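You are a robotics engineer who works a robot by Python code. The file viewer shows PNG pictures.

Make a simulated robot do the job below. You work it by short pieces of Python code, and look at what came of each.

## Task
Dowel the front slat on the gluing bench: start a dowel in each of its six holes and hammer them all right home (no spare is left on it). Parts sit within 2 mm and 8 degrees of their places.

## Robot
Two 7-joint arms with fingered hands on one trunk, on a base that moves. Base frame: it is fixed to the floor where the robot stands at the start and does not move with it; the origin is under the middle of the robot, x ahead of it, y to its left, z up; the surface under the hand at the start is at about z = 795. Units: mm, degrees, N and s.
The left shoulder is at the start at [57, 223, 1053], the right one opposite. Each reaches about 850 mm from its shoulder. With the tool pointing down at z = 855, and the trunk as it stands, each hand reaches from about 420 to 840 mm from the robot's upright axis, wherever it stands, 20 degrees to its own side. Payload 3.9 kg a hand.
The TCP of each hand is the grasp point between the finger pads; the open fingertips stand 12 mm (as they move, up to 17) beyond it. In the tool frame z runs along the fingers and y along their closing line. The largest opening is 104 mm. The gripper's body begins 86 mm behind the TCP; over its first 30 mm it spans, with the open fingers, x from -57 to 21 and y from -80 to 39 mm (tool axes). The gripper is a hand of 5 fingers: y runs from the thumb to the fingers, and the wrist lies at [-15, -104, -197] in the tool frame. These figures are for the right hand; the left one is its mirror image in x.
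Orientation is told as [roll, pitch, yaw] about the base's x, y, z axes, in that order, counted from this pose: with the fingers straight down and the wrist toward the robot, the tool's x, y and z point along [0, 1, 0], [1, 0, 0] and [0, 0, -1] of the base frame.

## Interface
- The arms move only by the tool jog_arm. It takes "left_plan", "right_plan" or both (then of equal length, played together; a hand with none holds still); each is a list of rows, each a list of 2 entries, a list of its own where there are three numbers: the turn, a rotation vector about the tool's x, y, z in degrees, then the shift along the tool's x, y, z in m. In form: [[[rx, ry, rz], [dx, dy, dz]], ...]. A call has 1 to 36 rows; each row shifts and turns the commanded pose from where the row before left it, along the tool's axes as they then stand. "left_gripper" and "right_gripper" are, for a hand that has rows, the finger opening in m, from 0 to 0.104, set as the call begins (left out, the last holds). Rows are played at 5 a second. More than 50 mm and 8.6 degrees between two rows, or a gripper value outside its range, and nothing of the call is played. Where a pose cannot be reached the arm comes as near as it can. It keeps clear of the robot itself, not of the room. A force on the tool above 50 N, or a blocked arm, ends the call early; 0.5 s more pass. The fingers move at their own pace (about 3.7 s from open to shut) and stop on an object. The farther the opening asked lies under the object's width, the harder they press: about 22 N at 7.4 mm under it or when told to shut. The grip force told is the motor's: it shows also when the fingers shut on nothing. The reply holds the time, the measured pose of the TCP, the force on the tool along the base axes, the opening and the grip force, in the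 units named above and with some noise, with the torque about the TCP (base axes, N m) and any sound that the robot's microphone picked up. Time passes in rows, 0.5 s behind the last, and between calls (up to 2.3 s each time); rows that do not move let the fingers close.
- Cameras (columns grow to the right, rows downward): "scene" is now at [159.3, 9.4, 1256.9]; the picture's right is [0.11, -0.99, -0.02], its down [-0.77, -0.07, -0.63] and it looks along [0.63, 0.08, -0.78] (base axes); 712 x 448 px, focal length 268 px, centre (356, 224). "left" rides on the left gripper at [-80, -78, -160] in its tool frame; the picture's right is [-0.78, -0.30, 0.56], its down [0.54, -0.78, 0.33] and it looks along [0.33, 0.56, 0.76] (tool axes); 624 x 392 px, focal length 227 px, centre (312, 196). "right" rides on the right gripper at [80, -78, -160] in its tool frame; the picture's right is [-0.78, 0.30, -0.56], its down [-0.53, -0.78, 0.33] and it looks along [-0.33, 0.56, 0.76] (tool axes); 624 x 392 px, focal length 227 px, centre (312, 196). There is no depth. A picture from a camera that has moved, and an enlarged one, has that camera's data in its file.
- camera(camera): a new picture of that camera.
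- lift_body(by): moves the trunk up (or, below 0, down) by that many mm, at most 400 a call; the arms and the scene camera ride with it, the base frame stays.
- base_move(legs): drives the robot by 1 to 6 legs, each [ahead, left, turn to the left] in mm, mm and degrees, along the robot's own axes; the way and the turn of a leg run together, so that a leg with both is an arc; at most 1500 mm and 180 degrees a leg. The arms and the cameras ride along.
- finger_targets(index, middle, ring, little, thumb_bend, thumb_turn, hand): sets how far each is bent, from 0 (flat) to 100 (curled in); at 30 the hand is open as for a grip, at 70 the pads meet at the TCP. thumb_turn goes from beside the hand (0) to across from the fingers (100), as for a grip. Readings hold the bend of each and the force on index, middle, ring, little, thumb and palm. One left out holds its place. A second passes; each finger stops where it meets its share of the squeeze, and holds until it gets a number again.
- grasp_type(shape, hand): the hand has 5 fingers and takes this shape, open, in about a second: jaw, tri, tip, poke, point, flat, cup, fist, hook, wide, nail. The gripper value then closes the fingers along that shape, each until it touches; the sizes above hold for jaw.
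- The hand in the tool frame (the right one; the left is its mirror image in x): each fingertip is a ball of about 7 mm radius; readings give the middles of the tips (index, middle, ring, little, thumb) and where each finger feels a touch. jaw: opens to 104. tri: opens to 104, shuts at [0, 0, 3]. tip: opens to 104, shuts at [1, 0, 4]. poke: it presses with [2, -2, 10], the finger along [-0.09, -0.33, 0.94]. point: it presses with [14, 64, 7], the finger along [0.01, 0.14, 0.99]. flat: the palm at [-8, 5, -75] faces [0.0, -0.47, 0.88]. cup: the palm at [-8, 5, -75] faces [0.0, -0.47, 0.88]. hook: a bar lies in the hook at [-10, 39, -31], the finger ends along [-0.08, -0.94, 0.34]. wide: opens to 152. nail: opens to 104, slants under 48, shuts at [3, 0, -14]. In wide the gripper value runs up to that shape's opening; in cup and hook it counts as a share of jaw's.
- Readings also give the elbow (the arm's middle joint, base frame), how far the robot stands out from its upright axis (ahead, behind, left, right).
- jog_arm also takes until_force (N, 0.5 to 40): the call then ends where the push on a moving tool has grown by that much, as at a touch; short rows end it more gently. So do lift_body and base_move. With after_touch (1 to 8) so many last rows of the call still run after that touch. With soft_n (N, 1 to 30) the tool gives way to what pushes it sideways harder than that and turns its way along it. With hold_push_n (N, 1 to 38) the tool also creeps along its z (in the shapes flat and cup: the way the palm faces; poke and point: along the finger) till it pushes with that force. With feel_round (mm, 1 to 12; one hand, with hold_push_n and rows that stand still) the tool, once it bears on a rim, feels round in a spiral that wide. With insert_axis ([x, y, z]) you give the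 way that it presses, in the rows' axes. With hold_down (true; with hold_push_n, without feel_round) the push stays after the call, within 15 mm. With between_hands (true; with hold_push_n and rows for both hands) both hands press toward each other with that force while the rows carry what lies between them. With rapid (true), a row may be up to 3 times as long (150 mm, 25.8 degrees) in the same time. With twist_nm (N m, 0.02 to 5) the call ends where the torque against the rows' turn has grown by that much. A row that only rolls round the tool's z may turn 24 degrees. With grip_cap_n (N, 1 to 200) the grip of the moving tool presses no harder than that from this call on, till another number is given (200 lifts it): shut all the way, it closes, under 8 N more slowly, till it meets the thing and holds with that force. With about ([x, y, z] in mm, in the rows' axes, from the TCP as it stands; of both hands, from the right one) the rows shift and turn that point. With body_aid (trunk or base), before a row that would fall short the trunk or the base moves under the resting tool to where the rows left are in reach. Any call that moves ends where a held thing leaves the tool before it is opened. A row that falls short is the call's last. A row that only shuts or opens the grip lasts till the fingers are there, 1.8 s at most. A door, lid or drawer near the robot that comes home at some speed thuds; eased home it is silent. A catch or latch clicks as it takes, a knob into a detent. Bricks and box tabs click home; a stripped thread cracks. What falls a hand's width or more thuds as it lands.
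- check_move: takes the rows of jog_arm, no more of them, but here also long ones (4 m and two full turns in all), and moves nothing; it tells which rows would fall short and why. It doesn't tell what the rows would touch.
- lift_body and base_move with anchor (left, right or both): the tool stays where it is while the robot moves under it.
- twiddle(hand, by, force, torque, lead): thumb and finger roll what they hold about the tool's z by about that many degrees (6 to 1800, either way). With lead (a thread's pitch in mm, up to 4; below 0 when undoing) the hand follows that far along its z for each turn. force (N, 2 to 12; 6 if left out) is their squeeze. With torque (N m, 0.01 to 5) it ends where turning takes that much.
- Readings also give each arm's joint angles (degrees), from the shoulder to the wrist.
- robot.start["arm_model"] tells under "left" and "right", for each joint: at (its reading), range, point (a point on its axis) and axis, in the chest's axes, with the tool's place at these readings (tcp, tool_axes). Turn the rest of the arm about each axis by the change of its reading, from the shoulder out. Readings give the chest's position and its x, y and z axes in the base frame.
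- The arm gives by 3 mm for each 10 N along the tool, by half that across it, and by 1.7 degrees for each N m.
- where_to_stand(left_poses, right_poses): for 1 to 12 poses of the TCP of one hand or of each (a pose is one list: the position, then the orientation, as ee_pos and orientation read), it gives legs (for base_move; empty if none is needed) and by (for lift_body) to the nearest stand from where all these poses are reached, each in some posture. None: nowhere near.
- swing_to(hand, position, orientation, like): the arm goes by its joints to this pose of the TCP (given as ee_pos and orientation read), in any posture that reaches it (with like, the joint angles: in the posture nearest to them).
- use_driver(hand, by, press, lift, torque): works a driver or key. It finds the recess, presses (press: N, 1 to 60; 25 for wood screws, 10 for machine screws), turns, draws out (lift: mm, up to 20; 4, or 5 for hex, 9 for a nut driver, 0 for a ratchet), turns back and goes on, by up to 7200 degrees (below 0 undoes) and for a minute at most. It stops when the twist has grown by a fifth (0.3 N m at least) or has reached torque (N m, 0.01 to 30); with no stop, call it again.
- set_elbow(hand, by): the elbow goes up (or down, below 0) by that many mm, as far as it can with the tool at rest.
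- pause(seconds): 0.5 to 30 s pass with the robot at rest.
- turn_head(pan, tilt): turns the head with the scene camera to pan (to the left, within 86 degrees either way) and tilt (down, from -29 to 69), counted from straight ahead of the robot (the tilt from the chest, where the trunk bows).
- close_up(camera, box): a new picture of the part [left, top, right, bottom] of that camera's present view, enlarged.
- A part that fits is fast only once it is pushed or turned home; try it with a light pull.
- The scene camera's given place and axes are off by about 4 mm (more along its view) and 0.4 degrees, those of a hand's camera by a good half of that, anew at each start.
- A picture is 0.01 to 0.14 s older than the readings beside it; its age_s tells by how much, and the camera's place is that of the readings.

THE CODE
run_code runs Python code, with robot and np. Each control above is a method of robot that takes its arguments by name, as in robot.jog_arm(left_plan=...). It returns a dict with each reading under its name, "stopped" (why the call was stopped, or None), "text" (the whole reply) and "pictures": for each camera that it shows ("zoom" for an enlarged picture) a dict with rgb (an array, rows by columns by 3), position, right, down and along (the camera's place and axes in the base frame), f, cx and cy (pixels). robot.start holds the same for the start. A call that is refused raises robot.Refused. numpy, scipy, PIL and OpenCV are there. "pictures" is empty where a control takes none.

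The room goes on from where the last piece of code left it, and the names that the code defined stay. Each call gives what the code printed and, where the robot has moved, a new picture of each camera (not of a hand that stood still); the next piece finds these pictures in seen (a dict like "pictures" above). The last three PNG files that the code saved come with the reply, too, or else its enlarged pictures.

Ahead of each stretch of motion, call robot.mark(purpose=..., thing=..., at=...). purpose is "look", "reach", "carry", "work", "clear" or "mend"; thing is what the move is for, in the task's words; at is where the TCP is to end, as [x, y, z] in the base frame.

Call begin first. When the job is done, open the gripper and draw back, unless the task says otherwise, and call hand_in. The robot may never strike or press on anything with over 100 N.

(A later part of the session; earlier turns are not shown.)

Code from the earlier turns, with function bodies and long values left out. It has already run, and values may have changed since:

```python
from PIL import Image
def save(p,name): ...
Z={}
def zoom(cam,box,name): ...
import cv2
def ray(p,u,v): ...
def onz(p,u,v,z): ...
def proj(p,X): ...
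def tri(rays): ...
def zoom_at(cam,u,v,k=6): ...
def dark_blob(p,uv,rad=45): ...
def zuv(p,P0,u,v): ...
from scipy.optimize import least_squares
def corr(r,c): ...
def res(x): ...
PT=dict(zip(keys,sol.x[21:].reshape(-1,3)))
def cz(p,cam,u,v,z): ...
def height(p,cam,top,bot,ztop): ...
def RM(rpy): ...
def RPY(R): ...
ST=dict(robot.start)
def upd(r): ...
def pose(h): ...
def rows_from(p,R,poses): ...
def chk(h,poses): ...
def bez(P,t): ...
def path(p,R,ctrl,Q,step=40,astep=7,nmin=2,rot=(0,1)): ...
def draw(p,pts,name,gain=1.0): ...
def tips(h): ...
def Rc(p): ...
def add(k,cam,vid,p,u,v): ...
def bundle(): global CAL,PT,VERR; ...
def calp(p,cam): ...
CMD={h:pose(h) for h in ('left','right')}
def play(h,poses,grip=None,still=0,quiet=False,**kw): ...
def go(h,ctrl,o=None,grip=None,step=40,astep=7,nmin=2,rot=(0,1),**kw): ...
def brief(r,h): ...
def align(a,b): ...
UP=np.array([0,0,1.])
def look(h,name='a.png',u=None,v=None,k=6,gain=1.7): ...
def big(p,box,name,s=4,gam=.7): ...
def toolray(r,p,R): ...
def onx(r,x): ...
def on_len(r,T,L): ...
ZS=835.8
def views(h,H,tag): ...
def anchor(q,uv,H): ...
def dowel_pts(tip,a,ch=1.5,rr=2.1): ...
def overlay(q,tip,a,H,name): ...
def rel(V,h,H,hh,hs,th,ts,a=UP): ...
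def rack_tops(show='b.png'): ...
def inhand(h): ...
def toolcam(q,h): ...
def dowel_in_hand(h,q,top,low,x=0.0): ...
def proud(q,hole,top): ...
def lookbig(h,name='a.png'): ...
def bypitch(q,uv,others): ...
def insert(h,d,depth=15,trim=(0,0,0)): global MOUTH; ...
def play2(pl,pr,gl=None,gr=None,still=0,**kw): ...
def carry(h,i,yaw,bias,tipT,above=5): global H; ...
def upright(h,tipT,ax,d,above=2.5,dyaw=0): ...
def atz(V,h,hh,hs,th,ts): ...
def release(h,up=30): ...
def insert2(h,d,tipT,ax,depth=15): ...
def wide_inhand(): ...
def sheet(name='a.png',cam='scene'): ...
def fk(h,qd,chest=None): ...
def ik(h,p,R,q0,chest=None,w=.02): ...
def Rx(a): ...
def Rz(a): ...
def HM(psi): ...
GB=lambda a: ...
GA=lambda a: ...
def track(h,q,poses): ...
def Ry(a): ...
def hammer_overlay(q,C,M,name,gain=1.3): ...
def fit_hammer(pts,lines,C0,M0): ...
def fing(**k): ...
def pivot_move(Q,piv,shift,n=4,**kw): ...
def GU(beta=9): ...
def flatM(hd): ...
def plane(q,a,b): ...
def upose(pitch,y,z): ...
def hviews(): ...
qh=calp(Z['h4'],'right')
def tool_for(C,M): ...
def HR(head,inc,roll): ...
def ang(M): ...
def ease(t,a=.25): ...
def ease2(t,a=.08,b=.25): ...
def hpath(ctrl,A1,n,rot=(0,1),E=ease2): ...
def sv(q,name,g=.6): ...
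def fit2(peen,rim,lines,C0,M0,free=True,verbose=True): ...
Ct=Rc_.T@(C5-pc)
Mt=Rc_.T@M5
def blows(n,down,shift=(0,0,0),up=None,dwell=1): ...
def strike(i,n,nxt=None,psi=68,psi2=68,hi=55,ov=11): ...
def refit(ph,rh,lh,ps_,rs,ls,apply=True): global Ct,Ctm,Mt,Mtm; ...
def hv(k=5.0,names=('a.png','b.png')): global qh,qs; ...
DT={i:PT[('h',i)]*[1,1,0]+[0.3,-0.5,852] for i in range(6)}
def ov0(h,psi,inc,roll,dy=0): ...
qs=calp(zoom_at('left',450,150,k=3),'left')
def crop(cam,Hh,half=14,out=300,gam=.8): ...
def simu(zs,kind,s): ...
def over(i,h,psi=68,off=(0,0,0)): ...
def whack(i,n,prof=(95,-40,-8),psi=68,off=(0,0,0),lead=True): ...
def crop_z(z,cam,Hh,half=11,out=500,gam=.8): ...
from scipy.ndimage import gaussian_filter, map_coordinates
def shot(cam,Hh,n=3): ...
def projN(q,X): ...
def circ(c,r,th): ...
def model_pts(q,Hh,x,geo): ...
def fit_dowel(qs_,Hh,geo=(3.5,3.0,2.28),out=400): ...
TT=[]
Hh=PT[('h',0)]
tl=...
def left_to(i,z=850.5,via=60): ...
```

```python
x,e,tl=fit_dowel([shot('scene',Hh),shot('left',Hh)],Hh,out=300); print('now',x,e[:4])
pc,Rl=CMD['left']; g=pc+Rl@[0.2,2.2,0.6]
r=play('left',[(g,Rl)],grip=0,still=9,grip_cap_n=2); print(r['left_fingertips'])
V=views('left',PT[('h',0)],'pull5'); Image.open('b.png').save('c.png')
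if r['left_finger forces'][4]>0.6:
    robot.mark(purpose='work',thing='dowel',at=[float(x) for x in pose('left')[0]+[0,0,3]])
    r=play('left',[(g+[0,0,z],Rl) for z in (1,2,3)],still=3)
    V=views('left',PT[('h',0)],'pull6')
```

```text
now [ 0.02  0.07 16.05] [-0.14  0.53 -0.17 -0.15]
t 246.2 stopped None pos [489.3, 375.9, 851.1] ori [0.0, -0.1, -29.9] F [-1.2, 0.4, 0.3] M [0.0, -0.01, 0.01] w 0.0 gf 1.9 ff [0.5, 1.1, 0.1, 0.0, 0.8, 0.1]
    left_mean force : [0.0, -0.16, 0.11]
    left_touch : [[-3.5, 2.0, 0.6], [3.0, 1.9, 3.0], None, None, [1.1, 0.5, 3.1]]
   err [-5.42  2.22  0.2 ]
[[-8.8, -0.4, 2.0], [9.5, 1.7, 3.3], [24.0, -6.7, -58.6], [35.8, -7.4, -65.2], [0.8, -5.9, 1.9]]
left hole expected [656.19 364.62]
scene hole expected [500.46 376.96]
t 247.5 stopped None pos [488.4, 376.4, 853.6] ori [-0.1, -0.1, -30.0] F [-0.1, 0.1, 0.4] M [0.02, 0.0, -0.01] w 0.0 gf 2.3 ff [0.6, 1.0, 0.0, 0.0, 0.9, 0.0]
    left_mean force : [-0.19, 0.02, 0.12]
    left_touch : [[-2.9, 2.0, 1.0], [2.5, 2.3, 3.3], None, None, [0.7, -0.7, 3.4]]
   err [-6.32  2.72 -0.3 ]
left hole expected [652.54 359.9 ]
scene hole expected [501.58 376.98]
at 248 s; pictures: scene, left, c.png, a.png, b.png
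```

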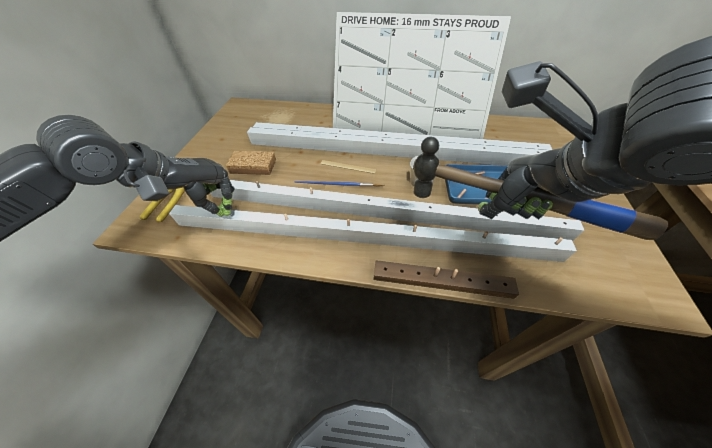

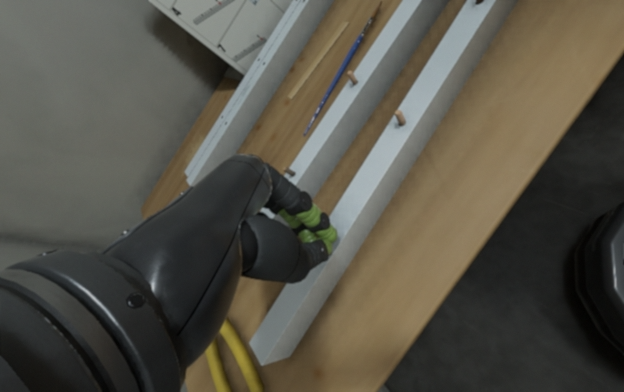

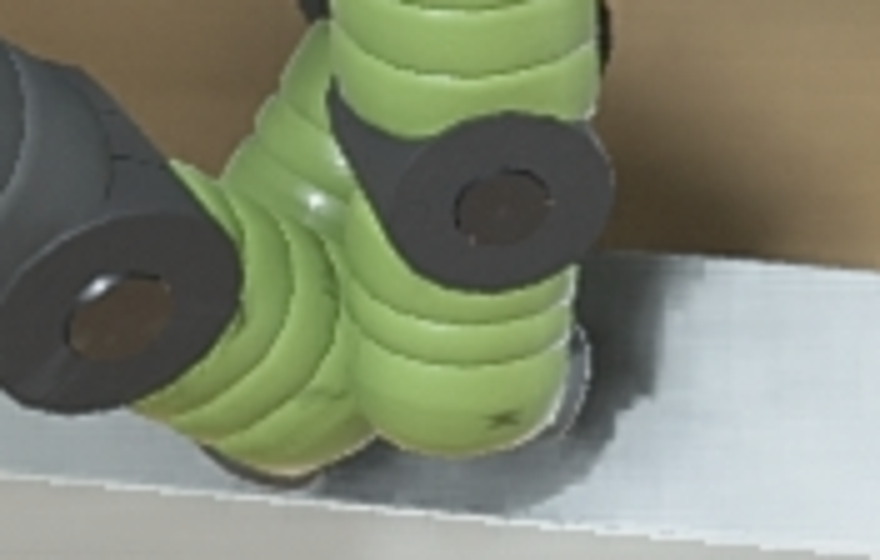

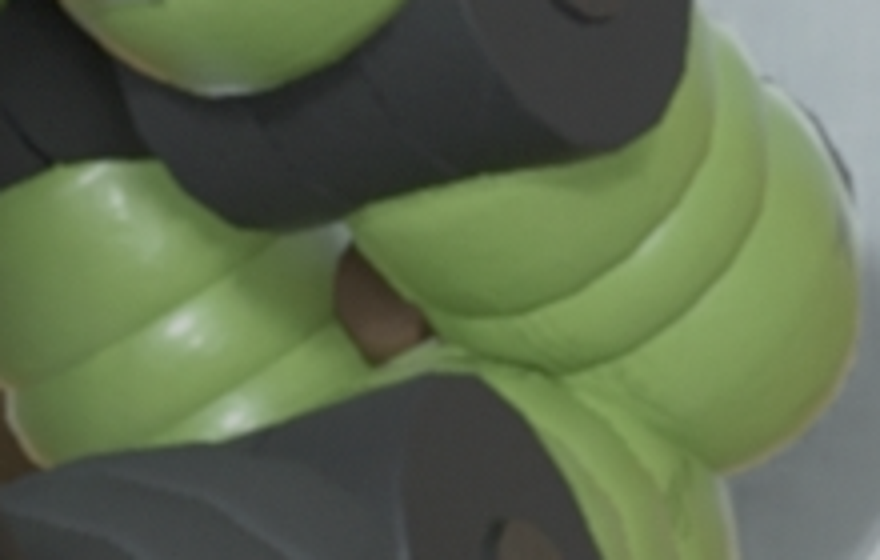

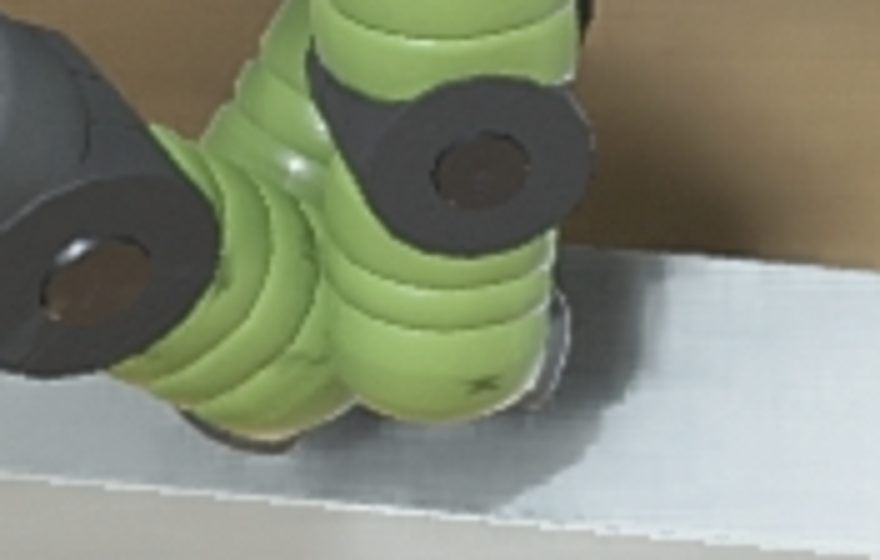

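```python
pc,Rl=CMD['left']
robot.mark(purpose='work',thing='dowel',at=[float(x) for x in pose('left')[0]+[0,0,12]])
r=go('left',[pc+[0,0,12]],step=5)
V=views('left',PT[('h',0)],'pull7'); Image.open('b.png').save('c.png')
robot.mark(purpose='work',thing='dowel',at=[float(x) for x in pose('left')[0]-[0,0,16]])
r=play('left',[(pc+[0,0,z],Rl) for z in np.linspace(10.6,-4.5,12)],still=3,until_force=2.5)
V=views('left',PT[('h',0)],'pull8')
```

```text
t 248.7 stopped None pos [488.5, 376.1, 866.1] ori [0.1, 0.0, -29.9] F [-0.3, -0.1, 0.1] M [0.0, 0.01, -0.04] w 0.0 gf 1.9 ff [0.6, 1.0, 0.0, 0.1, 0.9, 0.0]
    left_touch : [[-2.6, 2.4, 1.4], [3.6, 2.4, 3.4], None, None, [1.4, -0.2, 2.4]]
   err [-6.22  2.42  0.2 ]
left hole expected [633.32 353.65]
scene hole expected [497.11 380.77]
t 251.9 stopped None pos [486.8, 375.8, 850.0] ori [0.1, 0.0, -29.9] F [-0.6, 0.2, 1.3] M [0.0, 0.0, -0.01] w 0.0 gf 1.6 ff [0.0, 0.0, 0.0, 0.0, 0.0, 0.1]
    left_mean force : [0.24, 0.12, 0.99]
   err [-7.92  2.12  0.6 ]
left hole expected [662.55 364.51]
scene hole expected [500.48 376.25]
at 252 s; pictures: scene, left, c.png, a.png, b.png
```

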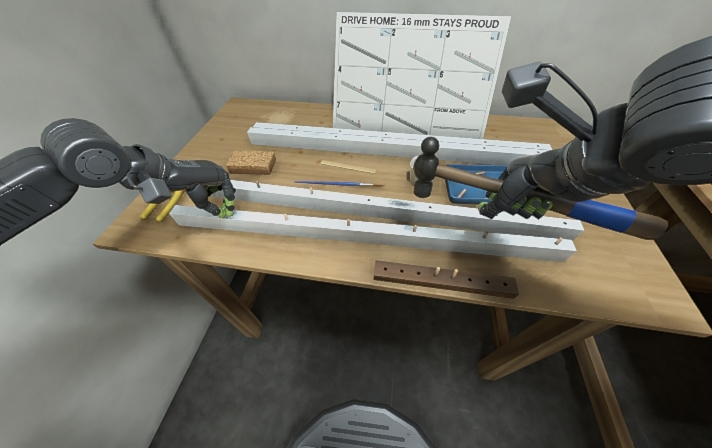

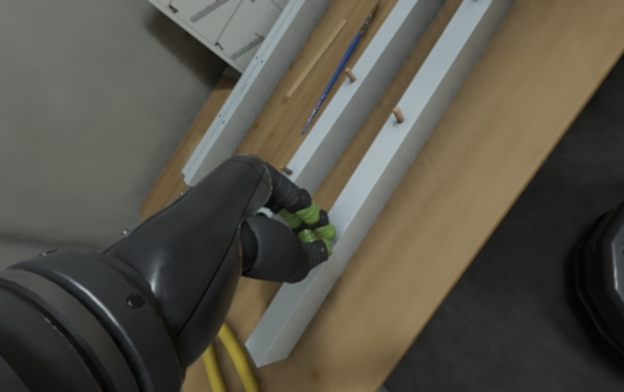

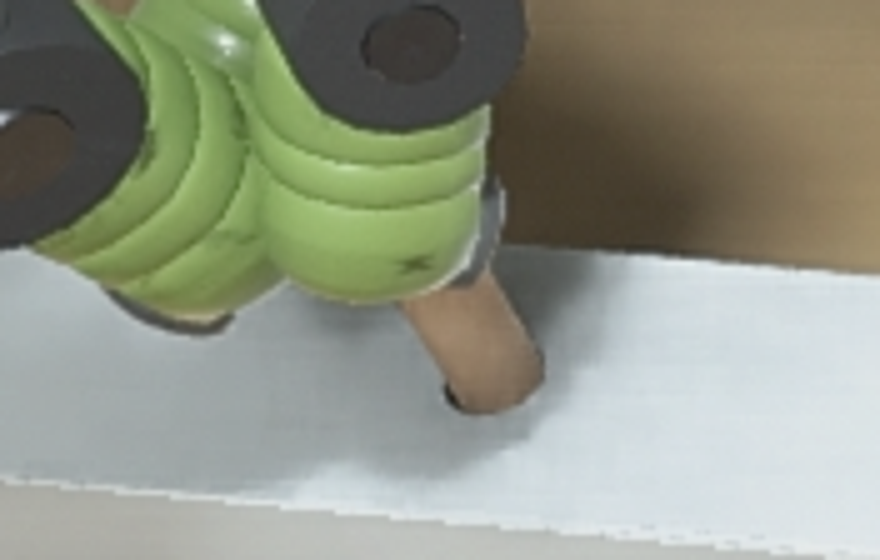

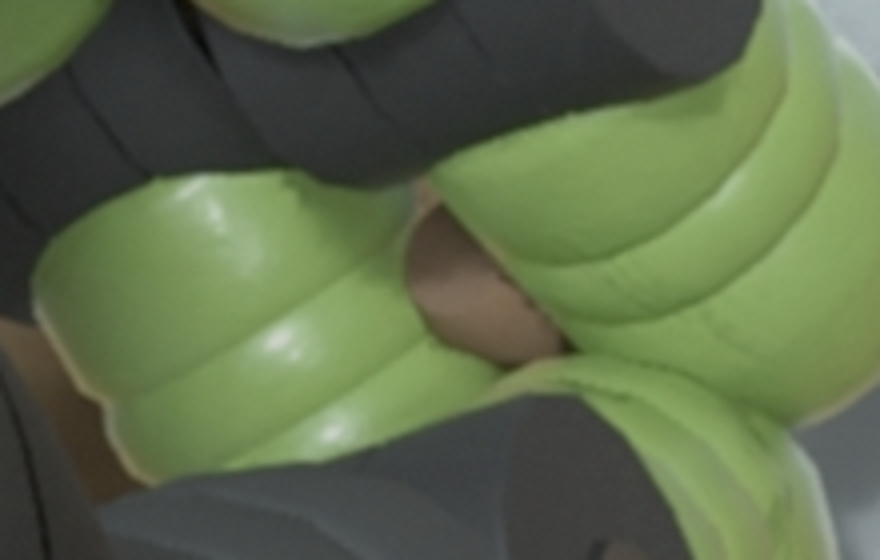

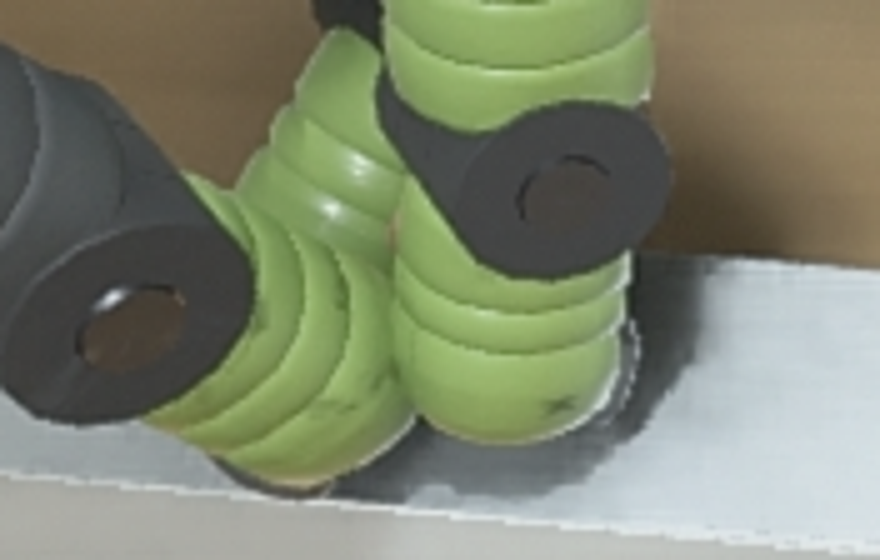

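```python
print(ST['text'][:900])
r=upd(robot.pause(seconds=0.5)); brief(r,'left'); print(r['left_fingertips'])
V=views('left',PT[('h',0)],'pull9')
```

```text
time_s: 251.9
left_ee_pos: [486.8, 375.8, 850.0]
left_orientation: [0.1, 0.0, -29.9]
left_ft_force: [-0.6, 0.2, 1.3]
left_mean force: [0.24, 0.12, 0.99]
left_moment: [0.0, 0.0, -0.01]
left_gripper_width: 0.0
left_finger_force: 1.6
left_shape: tri
left_bend: [71.0, 71.0, 97.0, 98.0, 71.0, 100.0]
left_finger forces: [0.0, 0.0, 0.0, 0.0, 0.0, 0.1]
left_fingertips: [[-8.8, 2.8, 3.7], [9.3, 2.8, 4.2], [24.0, -6.7, -58.6], [35.8, -7.4, -65.2], [0.3, -6.4, 3.6]]
left_joint angles: [68.0, 76.9, -54.7, 112.4, 83.1, -59.6, 3.6]
left_elbow: [139.9, 588.0, 1014.1]
right_ee_pos: [419.5, -86.5, 948.9]
right_orientation: [15.6, 14.0, -15.0]
right_ft_force: [-0.1, -0.1, -4.4]
right_mean force: [0.12, 0.12, -4.17]
right_moment: [-0.24, 0.22, 0.02]
right_gripper_width: 34.8
right_finger_force: 16.1
right_shape: fingers
right_bend: [99.0, 100.0, 100.0, 100.0, 87.0, 92.0]
right_finger forces: [10.4, 0.2, 1.
t 252.4 stopped None pos [486.8, 375.8, 850.1] ori [0.1, 0.0, -29.9] F [0.1, 0.7, 0.7] M [0.04, -0.01, -0.03] w 0.0 gf 1.9 ff [0.0, 0.0, 0.0, 0.1, 0.0, 0.0]
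    left_mean force : [0.09, 0.1, 0.56]
[[-8.8, 2.8, 3.7], [9.3, 2.8, 4.2], [24.0, -6.7, -58.6], [35.8, -7.4, -65.2], [0.3, -6.4, 3.6]]
left hole expected [659.38 364.69]
scene hole expected [500.48 376.25]
at 252 s; pictures: scene, a.png, b.png
```

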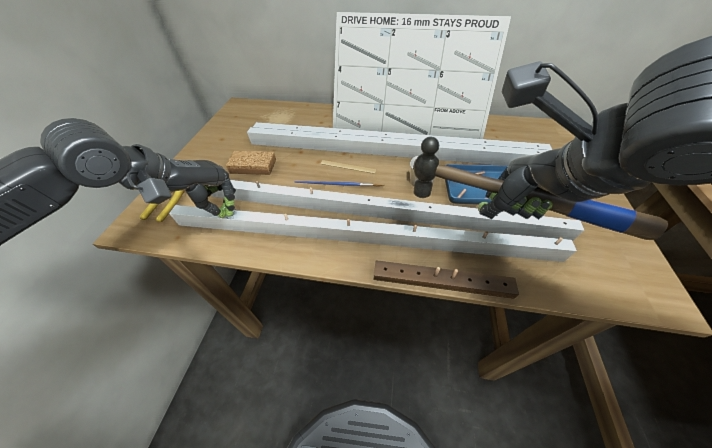

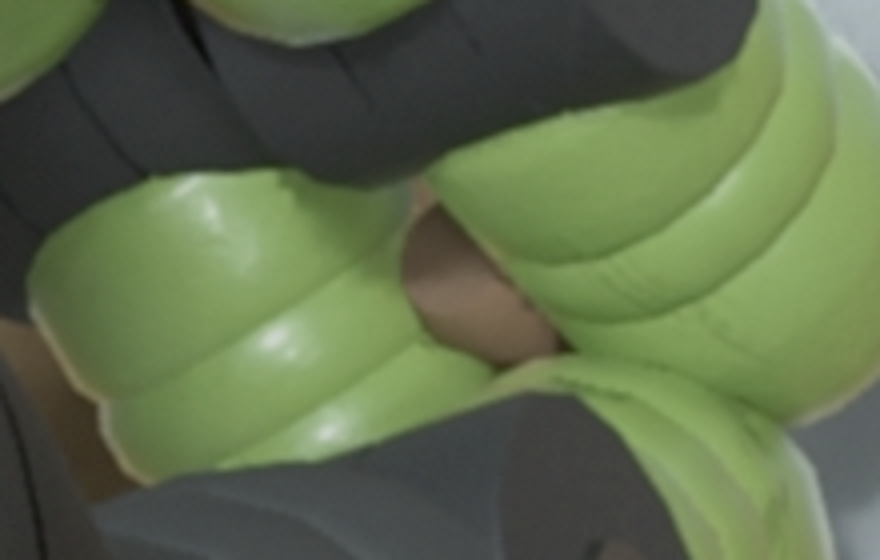

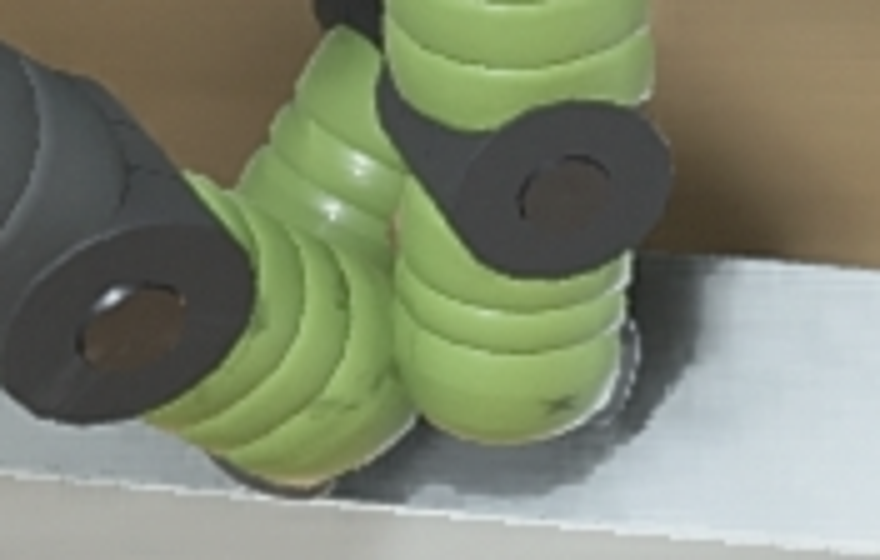

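```python
pc,Rl=CMD['left']
robot.mark(purpose='work',thing='dowel',at=[float(x) for x in pose('left')[0]+[0,0,3]])
r=play('left',[(pc+[0,0,z],Rl) for z in (1.2,2.4,3.5)],still=3); print(r['left_fingertips'])
V=views('left',PT[('h',0)],'pull10')
```

```text
t 253.7 stopped None pos [487.5, 374.3, 852.1] ori [0.1, 0.0, -29.9] F [1.3, 0.2, -0.2] M [0.0, -0.04, 0.01] w 0.0 gf 1.9 ff [0.0, 0.0, 0.0, 0.0, 0.0, 0.1]
    left_mean force : [0.09, -0.24, 0.27]
   err [-7.22  0.62 -0.8 ]
[[-8.8, 2.8, 3.7], [9.3, 2.8, 4.2], [24.0, -6.7, -58.6], [35.8, -7.4, -65.2], [0.3, -6.4, 3.6]]
left hole expected [656.38 359.1 ]
scene hole expected [501.58 376.98]
at 254 s; pictures: scene, a.png, b.png
```

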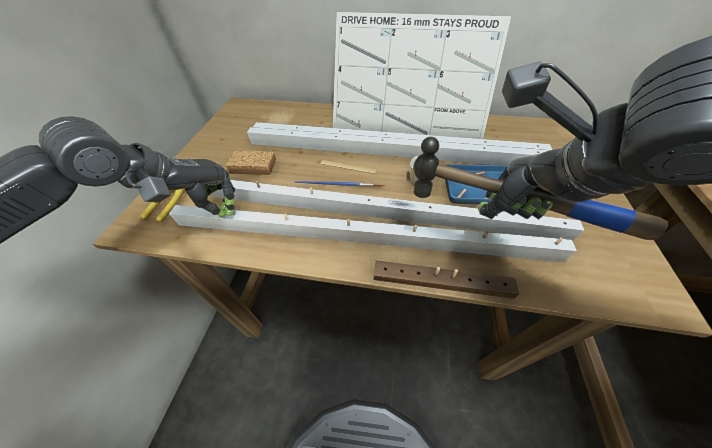

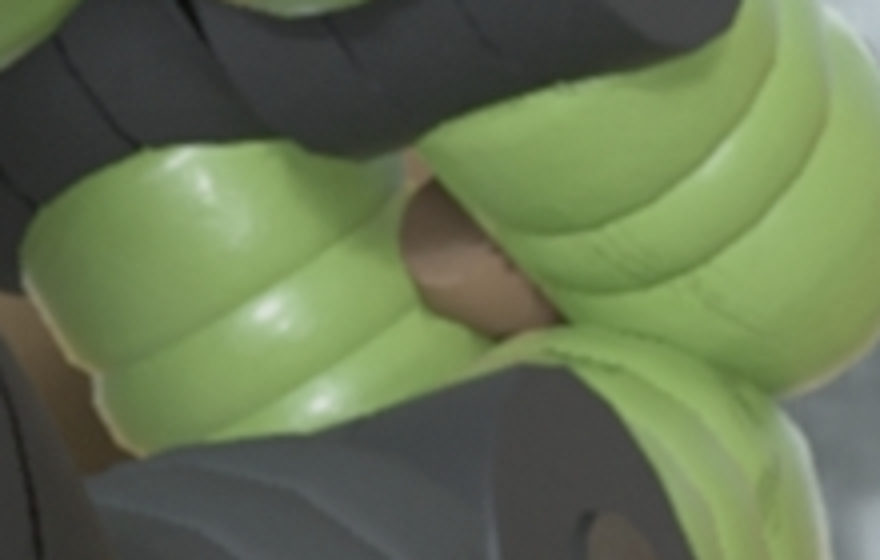

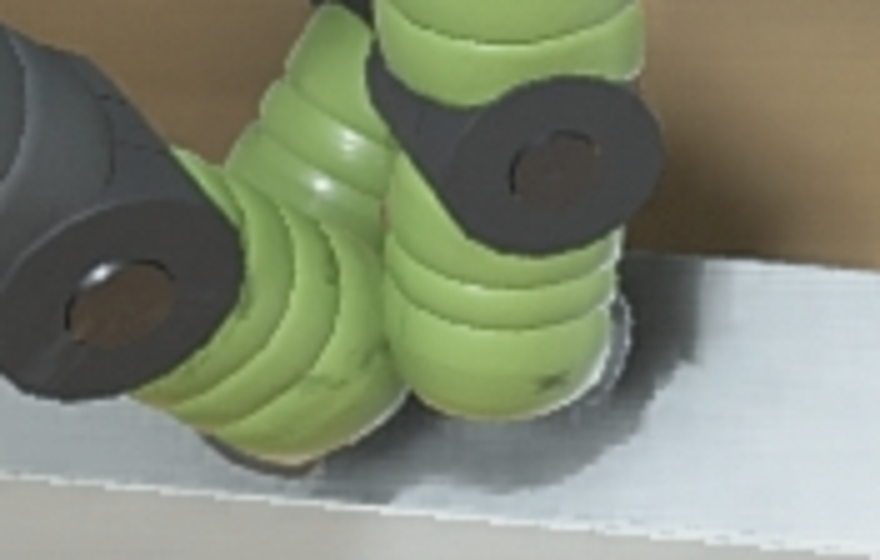

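```python
pc,Rl=CMD['left']; lo=pc-[0,0,3]
robot.mark(purpose='clear',thing='dowel',at=[float(x) for x in pose('left')[0]+[0,0,20]])
r=play('left',[(lo,Rl)]*5+[(lo+[0,0,7],Rl),(lo+[0,0,17],Rl),(lo+[0,0,24],Rl)],grip=20)
pc=CMD['left'][0]; e=pose('left')[0]-pc
gm=PT[('h',3)]*[1,1,0]+[-0.4,0.3,875]-Rl@[0,3.8,0]; gc=gm-e*[1,1,0]
tp,tR=over(4,95)
pl=path(pc,Rl,[pc+[0,-20,35],gc+[0,20,40],gc],Rl,step=42); pr=path(*CMD['right'],[tp],tR,step=25)
t=chk('left',[(gm,Rl),(gm-[0,0,25],Rl)]); print(t[:200]); qq,_=ik('left',gm,Rl,np.array(ST['left_joint angles'])); print(qq)
assert t.startswith('every')
robot.mark(purpose='reach',thing='dowel',at=[float(x) for x in gm])
r=play2(pl,pr)
V=views('left',PT[('h',3)],'p30'); SQ=sheet('c.png')
```

```text
t 255.8 stopped None pos [487.4, 374.9, 874.0] ori [0.1, 0.0, -29.9] F [0.1, -0.2, 0.1] M [0.0, -0.01, 0.01] w 21.3 gf 0.1 ff [0.1, 0.0, 0.0, 0.1, 0.0, 0.0]
   err [-7.32  1.22  0.1 ]
every row is in reach
left fingertips at the last pose, as now bent (base frame): [[492.0, -19.0, 846.0], [501.0, -3.0, 846.0], [488.0, 23.0, 906.0], [493.0, 34.0, 912.0], [466.0, 7.0, 847.0]]
[ 85.28  16.93 -70.96 108.53  50.63 -86.85  53.8 ]
t 259.6 stopped None pos [481.2, -2.7, 873.0] ori [0.1, -0.1, -30.0] F [0.0, 1.0, 0.2] M [0.02, -0.02, -0.01] w 21.3 gf 0.1 ff [0.1, 0.0, 0.1, 0.0, 0.0, 0.0]
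   err [-6.92  2.21 -2.  ]
t 259.6 stopped None pos [422.0, -224.2, 951.4] ori [15.7, 14.0, -15.0] F [0.8, 0.1, -4.8] M [-0.26, 0.2, -0.01] w 34.8 gf 16.2 ff [10.3, 0.2, 1.6, 11.9, 0.0, 8.2]
    right_touch : [[11.6, 19.6, -50.8], None, [-26.9, -5.5, -62.4], [-37.4, -5.8, -65.7], None]
   err [-5.49  4.1   4.09]
left hole expected [622.26 349.4 ]
scene hole expected [422.13 379.91]
at 260 s; pictures: scene, right, left, a.png, b.png, c.png
```

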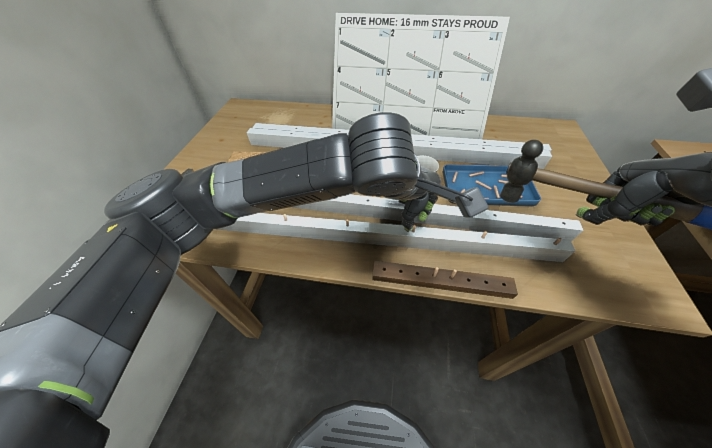

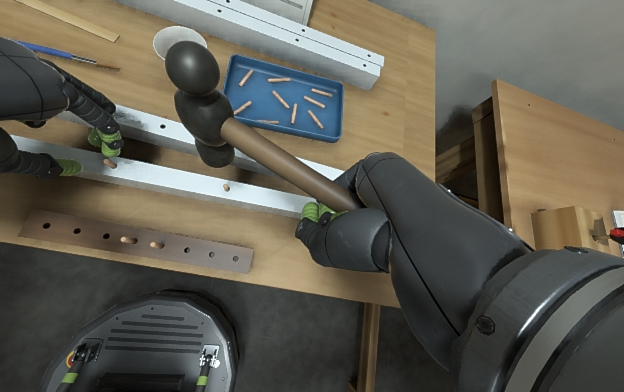

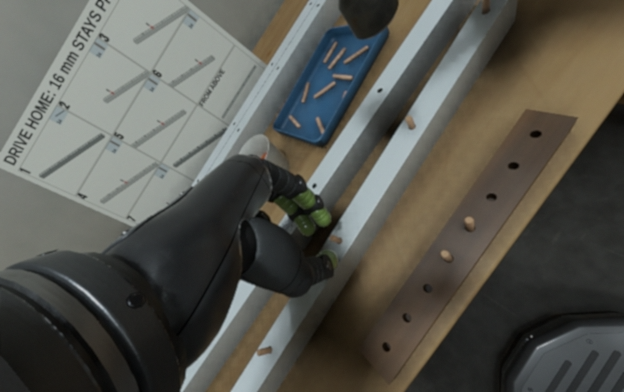

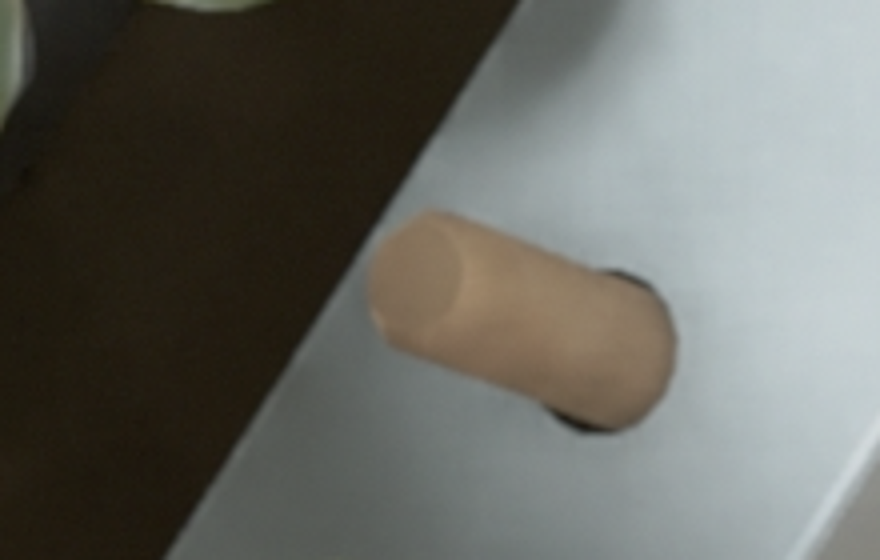

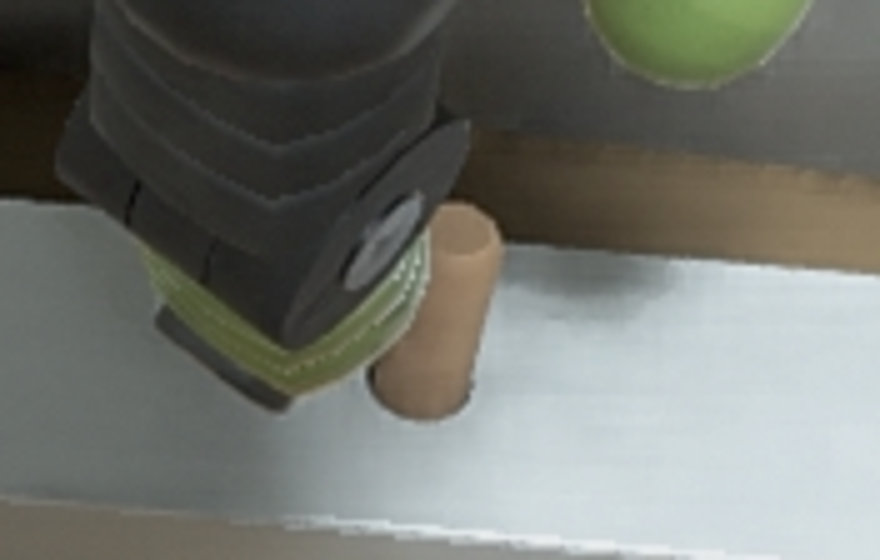

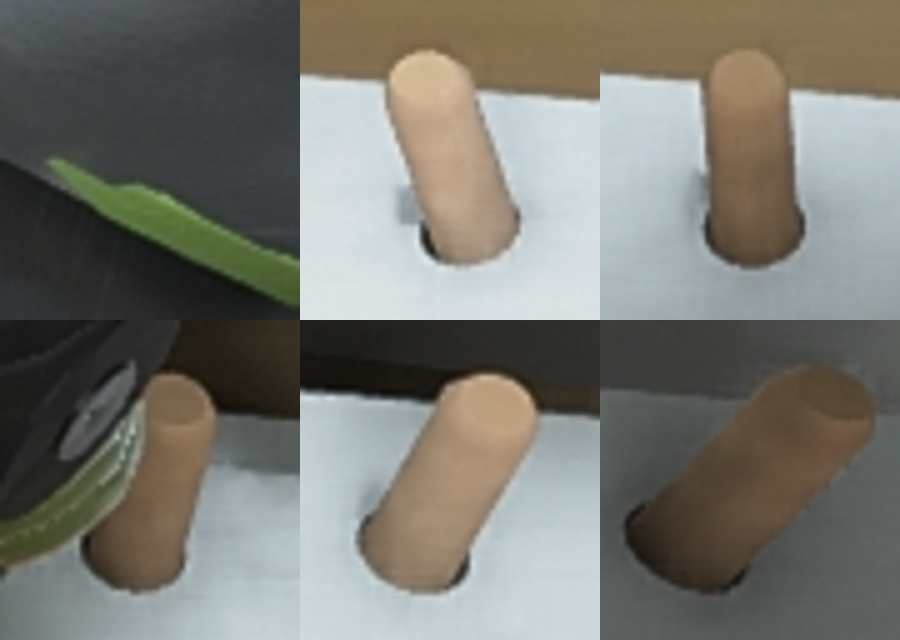

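```python
p,R=pose('left'); d=onz(V['left'],417,279,851.9); dt=R.T@(d-p); print(d,dt)
pc,Rl=CMD['left']; s=Rl@[dt[0],dt[1]-4.2,0]; g=pc+s-[0,0,23.5]
robot.mark(purpose='reach',thing='dowel',at=[float(x) for x in p+s-[0,0,23.5]])
r=go('left',[pc+s-[0,0,5],g],step=10)
p,R=pose('left'); dt=R.T@(d-p); print(dt)
g=g+Rl@np.clip([dt[0]*.5,(dt[1]-4.2)*.5,(dt[2]+2.5)*.5],-1,1)
r=play('left',[(g,Rl)],grip=0,still=9,grip_cap_n=2); print(r['left_fingertips'])
def trio(i): return np.hstack([crop(c,PT[('h',i)]+[0,0,6],half=16,out=380,gam=.7)['rgb'] for c in ('left','right','scene')])
A=trio(3); B=A
if r['left_finger forces'][4]>0.5:
    robot.mark(purpose='work',thing='dowel',at=[float(x) for x in pose('left')[0]+[0,0,3]])
    r=play('left',[(g+[0,0,z],Rl) for z in (1.2,2.4,3.5)],still=3)
    B=trio(3)
Image.fromarray(np.vstack([A,B])).save('a.png')
```

```text
[485.01  -5.47 851.9 ] [-0.53  4.65 21.11]
t 260.8 stopped None pos [483.1, -4.3, 850.4] ori [0.2, 0.0, -29.9] F [-0.1, 0.0, -0.5] M [0.01, 0.01, 0.01] w 21.3 gf 0.0 ff [0.0, 0.1, 0.1, 0.1, 0.0, 0.1]
   err [-5.15  1.29 -1.1 ]
[-0.06  2.24 -1.5 ]
t 262.8 stopped None pos [481.9, -3.2, 851.7] ori [0.2, 0.0, -29.9] F [0.6, 0.2, -0.2] M [0.0, 0.0, 0.02] w 0.0 gf 1.6 ff [1.3, 1.3, 0.0, 0.0, 0.9, 0.0]
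    left_mean force : [-0.01, 0.19, 0.01]
    left_touch : [[-3.2, 1.4, 0.5], [3.4, 3.2, 2.1], None, None, [0.1, 0.1, 2.5]]
   err [-5.49  1.93  0.7 ]
[[-8.8, -0.7, 2.6], [8.6, 2.4, 3.9], [25.1, -6.6, -59.0], [36.2, -8.1, -64.9], [-0.6, -6.5, 3.2]]
t 264.1 stopped None pos [482.7, -3.4, 854.3] ori [0.2, 0.0, -29.9] F [0.0, -0.7, -0.3] M [0.01, 0.01, 0.01] w 0.0 gf 1.7 ff [0.0, 0.0, 0.0, 0.1, 0.0, 0.0]
    left_mean force : [-0.28, -0.18, 0.35]
   err [-4.69  1.73 -0.2 ]
at 264 s; pictures: scene, left, a.png
```

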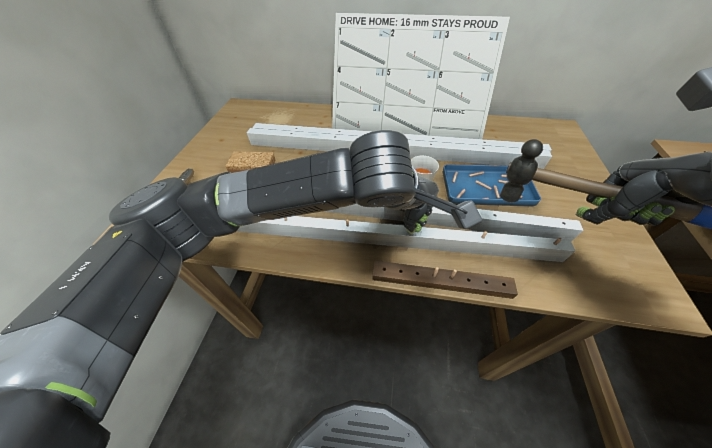

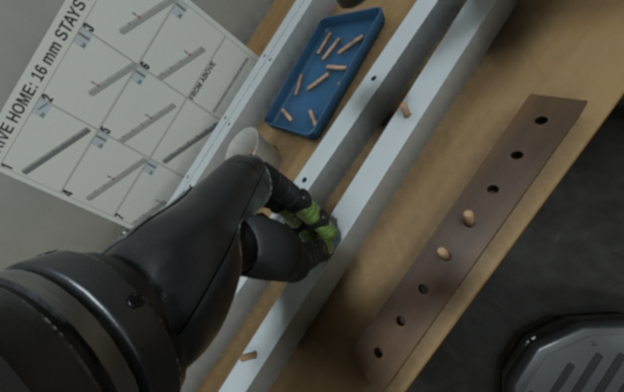

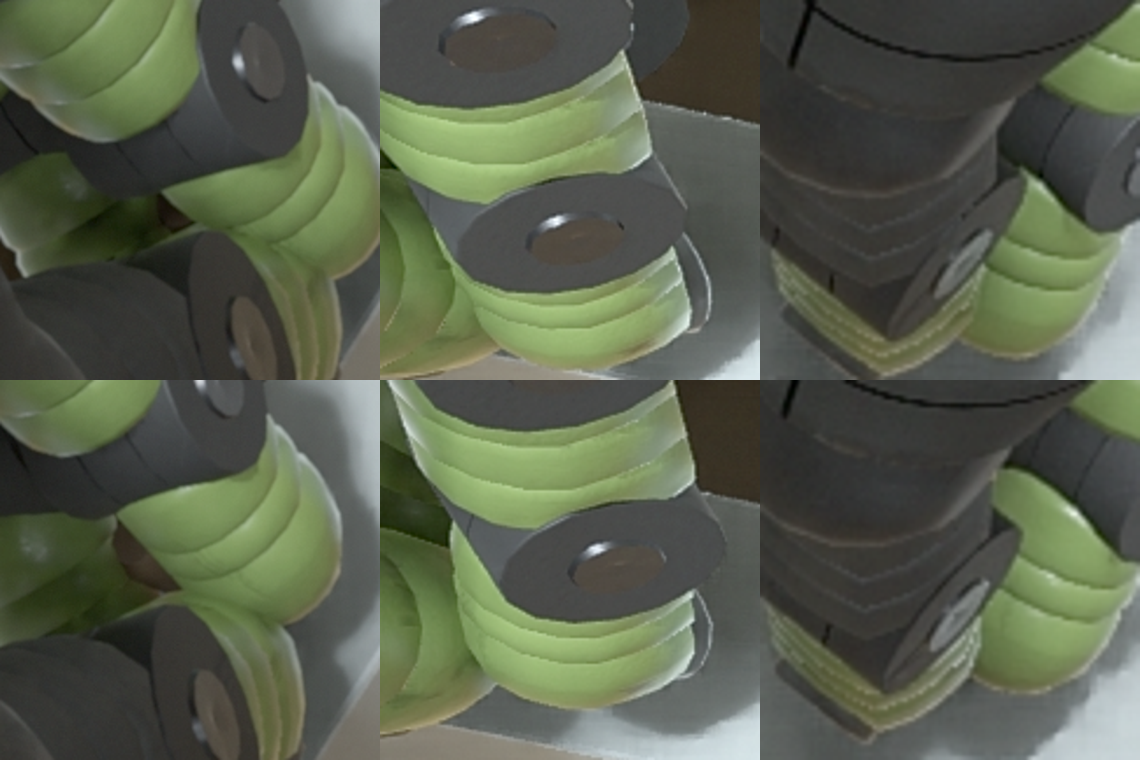

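```python
pc,Rl=CMD['left']; lo=pc-[0,0,3]
robot.mark(purpose='clear',thing='dowel',at=[float(x) for x in pose('left')[0]+[0,0,40]])
r=play('left',[(lo,Rl)]*5+path(lo,Rl,[lo+[0,0,43]],Rl,step=16),grip=20)
hv(k=4); SQ=sheet('c.png')
```

```text
t 266.3 stopped None pos [482.2, -1.0, 893.4] ori [0.2, 0.0, -29.9] F [-0.4, -0.5, -0.4] M [-0.01, -0.02, -0.01] w 21.0 gf 0.0 ff [0.0, 0.0, 0.0, 0.1, 0.0, 0.0]
   err [-5.19  4.13 -1.1 ]
at 266 s; pictures: scene, left, a.png, b.png, c.png
```

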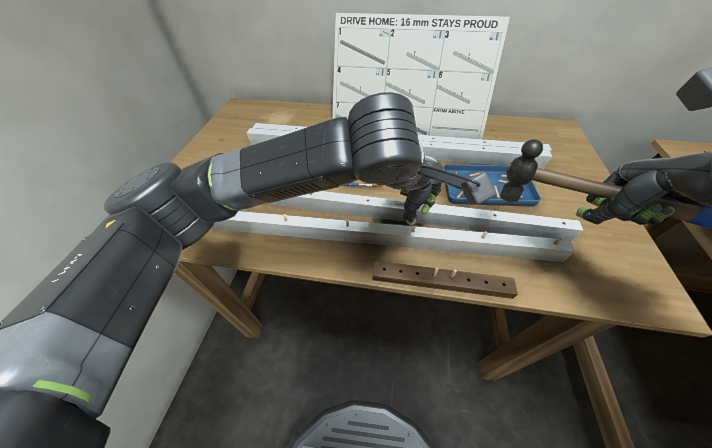

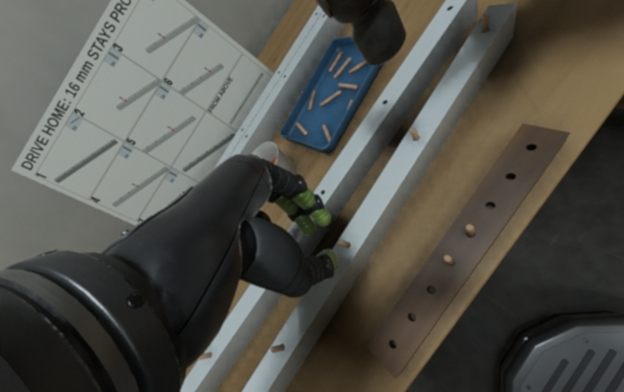

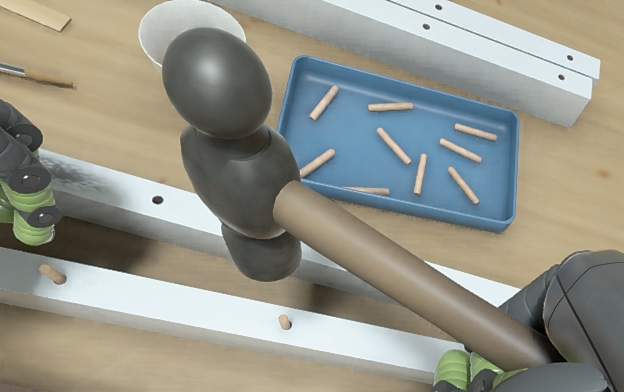

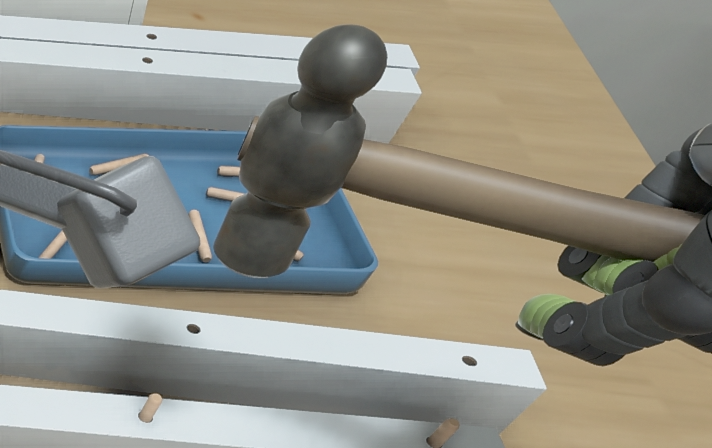

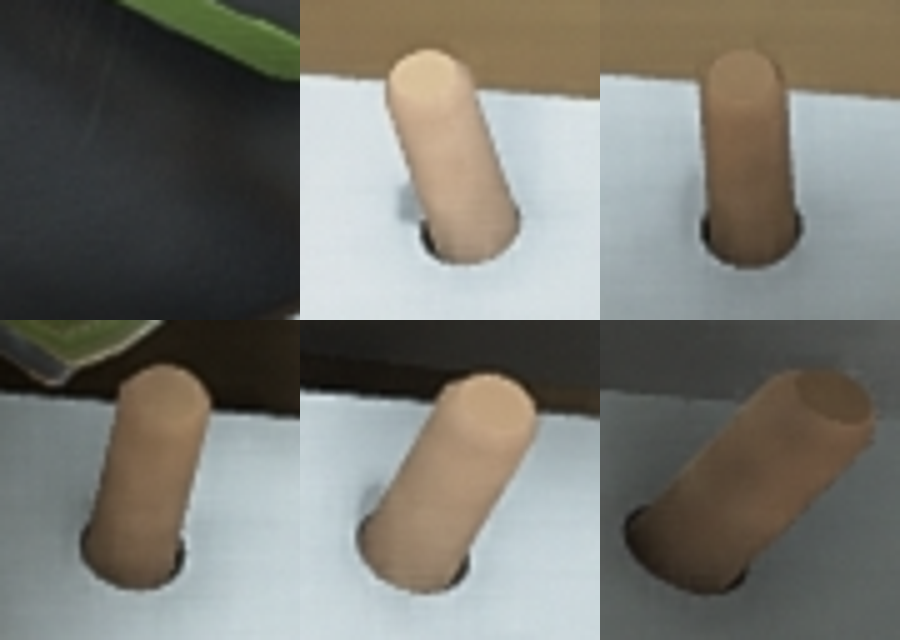

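```python
C,M=refit([(162,65),(202,27),(271,95),(232,138),(248,46),(182,115)],[(234,258),(248,276),(267,282),(288,276),(301,259)],[(302,208),(500,337)],[(298,68),(347,25),(387,58),(337,103)],[(214,251),(228,269),(255,277),(280,274),(293,262)],[(375,169),(660,234)])
print('hole',onz(qh,287,324,ZS),onz(qs,146,417,ZS),DT[4])
Hh=PT[('h',4)]; x,e,tl0=fit_dowel([shot(c,Hh) for c in ('scene','left','right')],Hh,out=350); print(x,e[:6])
Image.fromarray(np.hstack(tl0)).save('a.png')
print(chk('right',[over(4,105),over(4,-45)]))
tp,tR=over(4,-37); print([(tp+tR@x).round() for x in ([9,16.5,-13],[5,0,-8],[8,30,-34],[-11,30,-33],[-29,30,-36],[-48,27,-44])],'butt',(tp+tR@(Ct-268*Mt[:,0])).round())
for zs in ([95,-40,-8,95],[104,-44,-28,104]):
    print(zs,[(k+str(s),simu(zs,k,s)) for k,s in (('2',.135),('1',.1),('2',.1),('2',.07),('g',.04))])
```

```text
C [ 485.34 -137.43  995.22] ang [66.87  3.5  87.73] face [ 482.32 -139.46  945.35] r [12.5 13.6] rms 0.8
hole [ 483.55 -135.23  835.8 ] [ 482.41 -136.99  835.8 ] [ 482.44 -137.26  852.  ]
[-0.67  0.59 15.95] [-0.19  0.39 -0.88 -0.41  0.05  1.06]
every row is in reach
right fingertips at the last pose, as now bent (base frame): [[433.0, -241.0, 864.0], [426.0, -254.0, 859.0], [420.0, -270.0, 861.0], [417.0, -282.0, 861.0], [449.0, -227.0, 818.0]]
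[array([ 449., -227.,  826.]), array([ 432., -225.,  823.]), array([ 465., -238.,  843.]), array([ 459., -255.,  836.]), array([ 454., -272.,  834.]), array([ 447., -292.,  837.])] butt [ 383. -383.  877.]
[95, -40, -8, 95] [('20.135', (0.14, 5)), ('10.1', (0.3, 13)), ('20.1', (0.28, 13)), ('20.07', (0.45, 20)), ('g0.04', (0.63, 28))]
[104, -44, -28, 104] [('20.135', (0.25, 14)), ('10.1', (0.38, 24)), ('20.1', (0.36, 24)), ('20.07', (0.53, 30)), ('g0.04', (0.7, 36))]
at 266 s; pictures: scene, a.png
```

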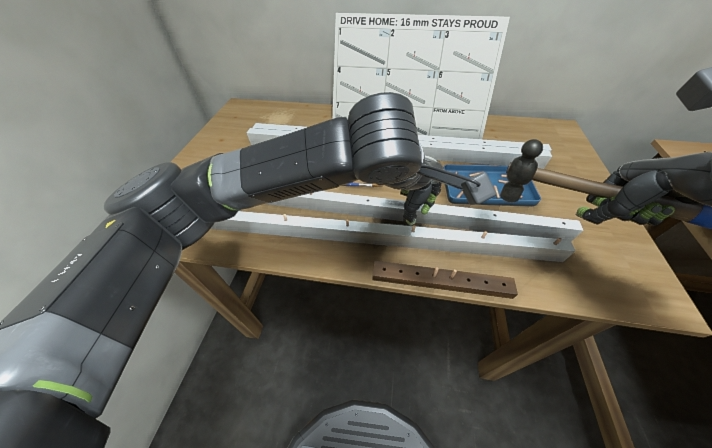

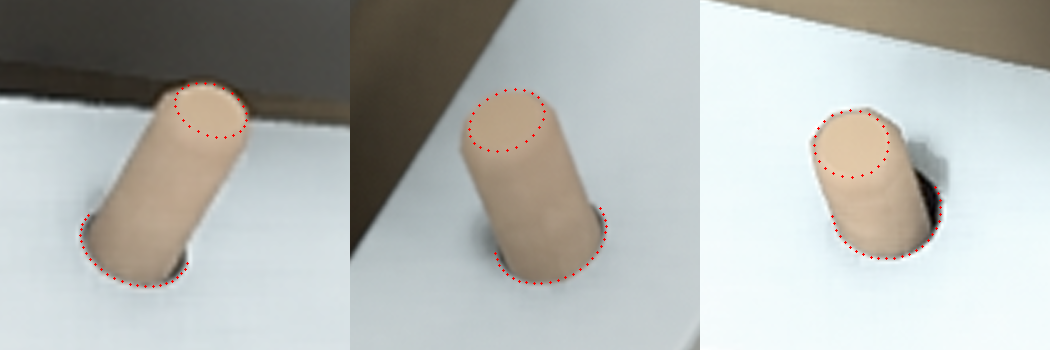

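```python
PR=calp(robot.camera(camera='right')['pictures']['right'],'right'); PL=calp(robot.camera(camera='left')['pictures']['left'],'left')
print('rack end',tri([ray(PR,254,248),ray(PL,523,124)]),tri([ray(PR,250,273),ray(PL,569,132)]))
e=pose('right')[0]-CMD['right'][0]; print(e)
for psi in (58,61):
    tp,tR=over(4,-37,psi); print(psi,[(tp+e+tR@x).round() for x in ([9,16.5,-13],[5,0,-8],[8,30,-34],[-11,30,-33],[-29,30,-36],[-48,27,-44])],'cam',(tp+e+tR@[80,-78,-160]).round(),chk('right',[over(4,105,psi),over(4,-45,psi)])[:150])
p,R=pose('left'); print('left cam',p+R@[-80,-78,-160])
```

```text
rack end (array([ 413.72, -183.19,  813.62]), [1.2835938784563128, 1.2835938784563963]) (array([ 382.47, -184.05,  811.52]), [0.22602178693438427, 0.22602178693443067])
[-5.19  4.1   4.19]
58 [array([ 429., -216.,  830.]), array([ 412., -211.,  828.]), array([ 442., -229.,  847.]), array([ 434., -245.,  840.]), array([ 426., -261.,  838.]), array([ 416., -279.,  841.])] cam [ 385. -168. 1007.] every row is in reach
right fingertips at the last pose, as now bent (base frame): [[416.0, -231.0, 863.0], [407.0, -242.0, 859.0], [398.0, -257.0, 86
61 [array([ 434., -218.,  830.]), array([ 416., -214.,  828.]), array([ 447., -231.,  847.]), array([ 440., -247.,  840.]), array([ 433., -264.,  838.]), array([ 423., -282.,  841.])] cam [ 386. -172. 1007.] every row is in reach
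right fingertips at the last pose, as now bent (base frame): [[421.0, -234.0, 864.0], [412.0, -246.0, 859.0], [405.0, -261.0, 86
left cam [ 374.42  -31.95 1053.12]
at 266 s; pictures: scene
```

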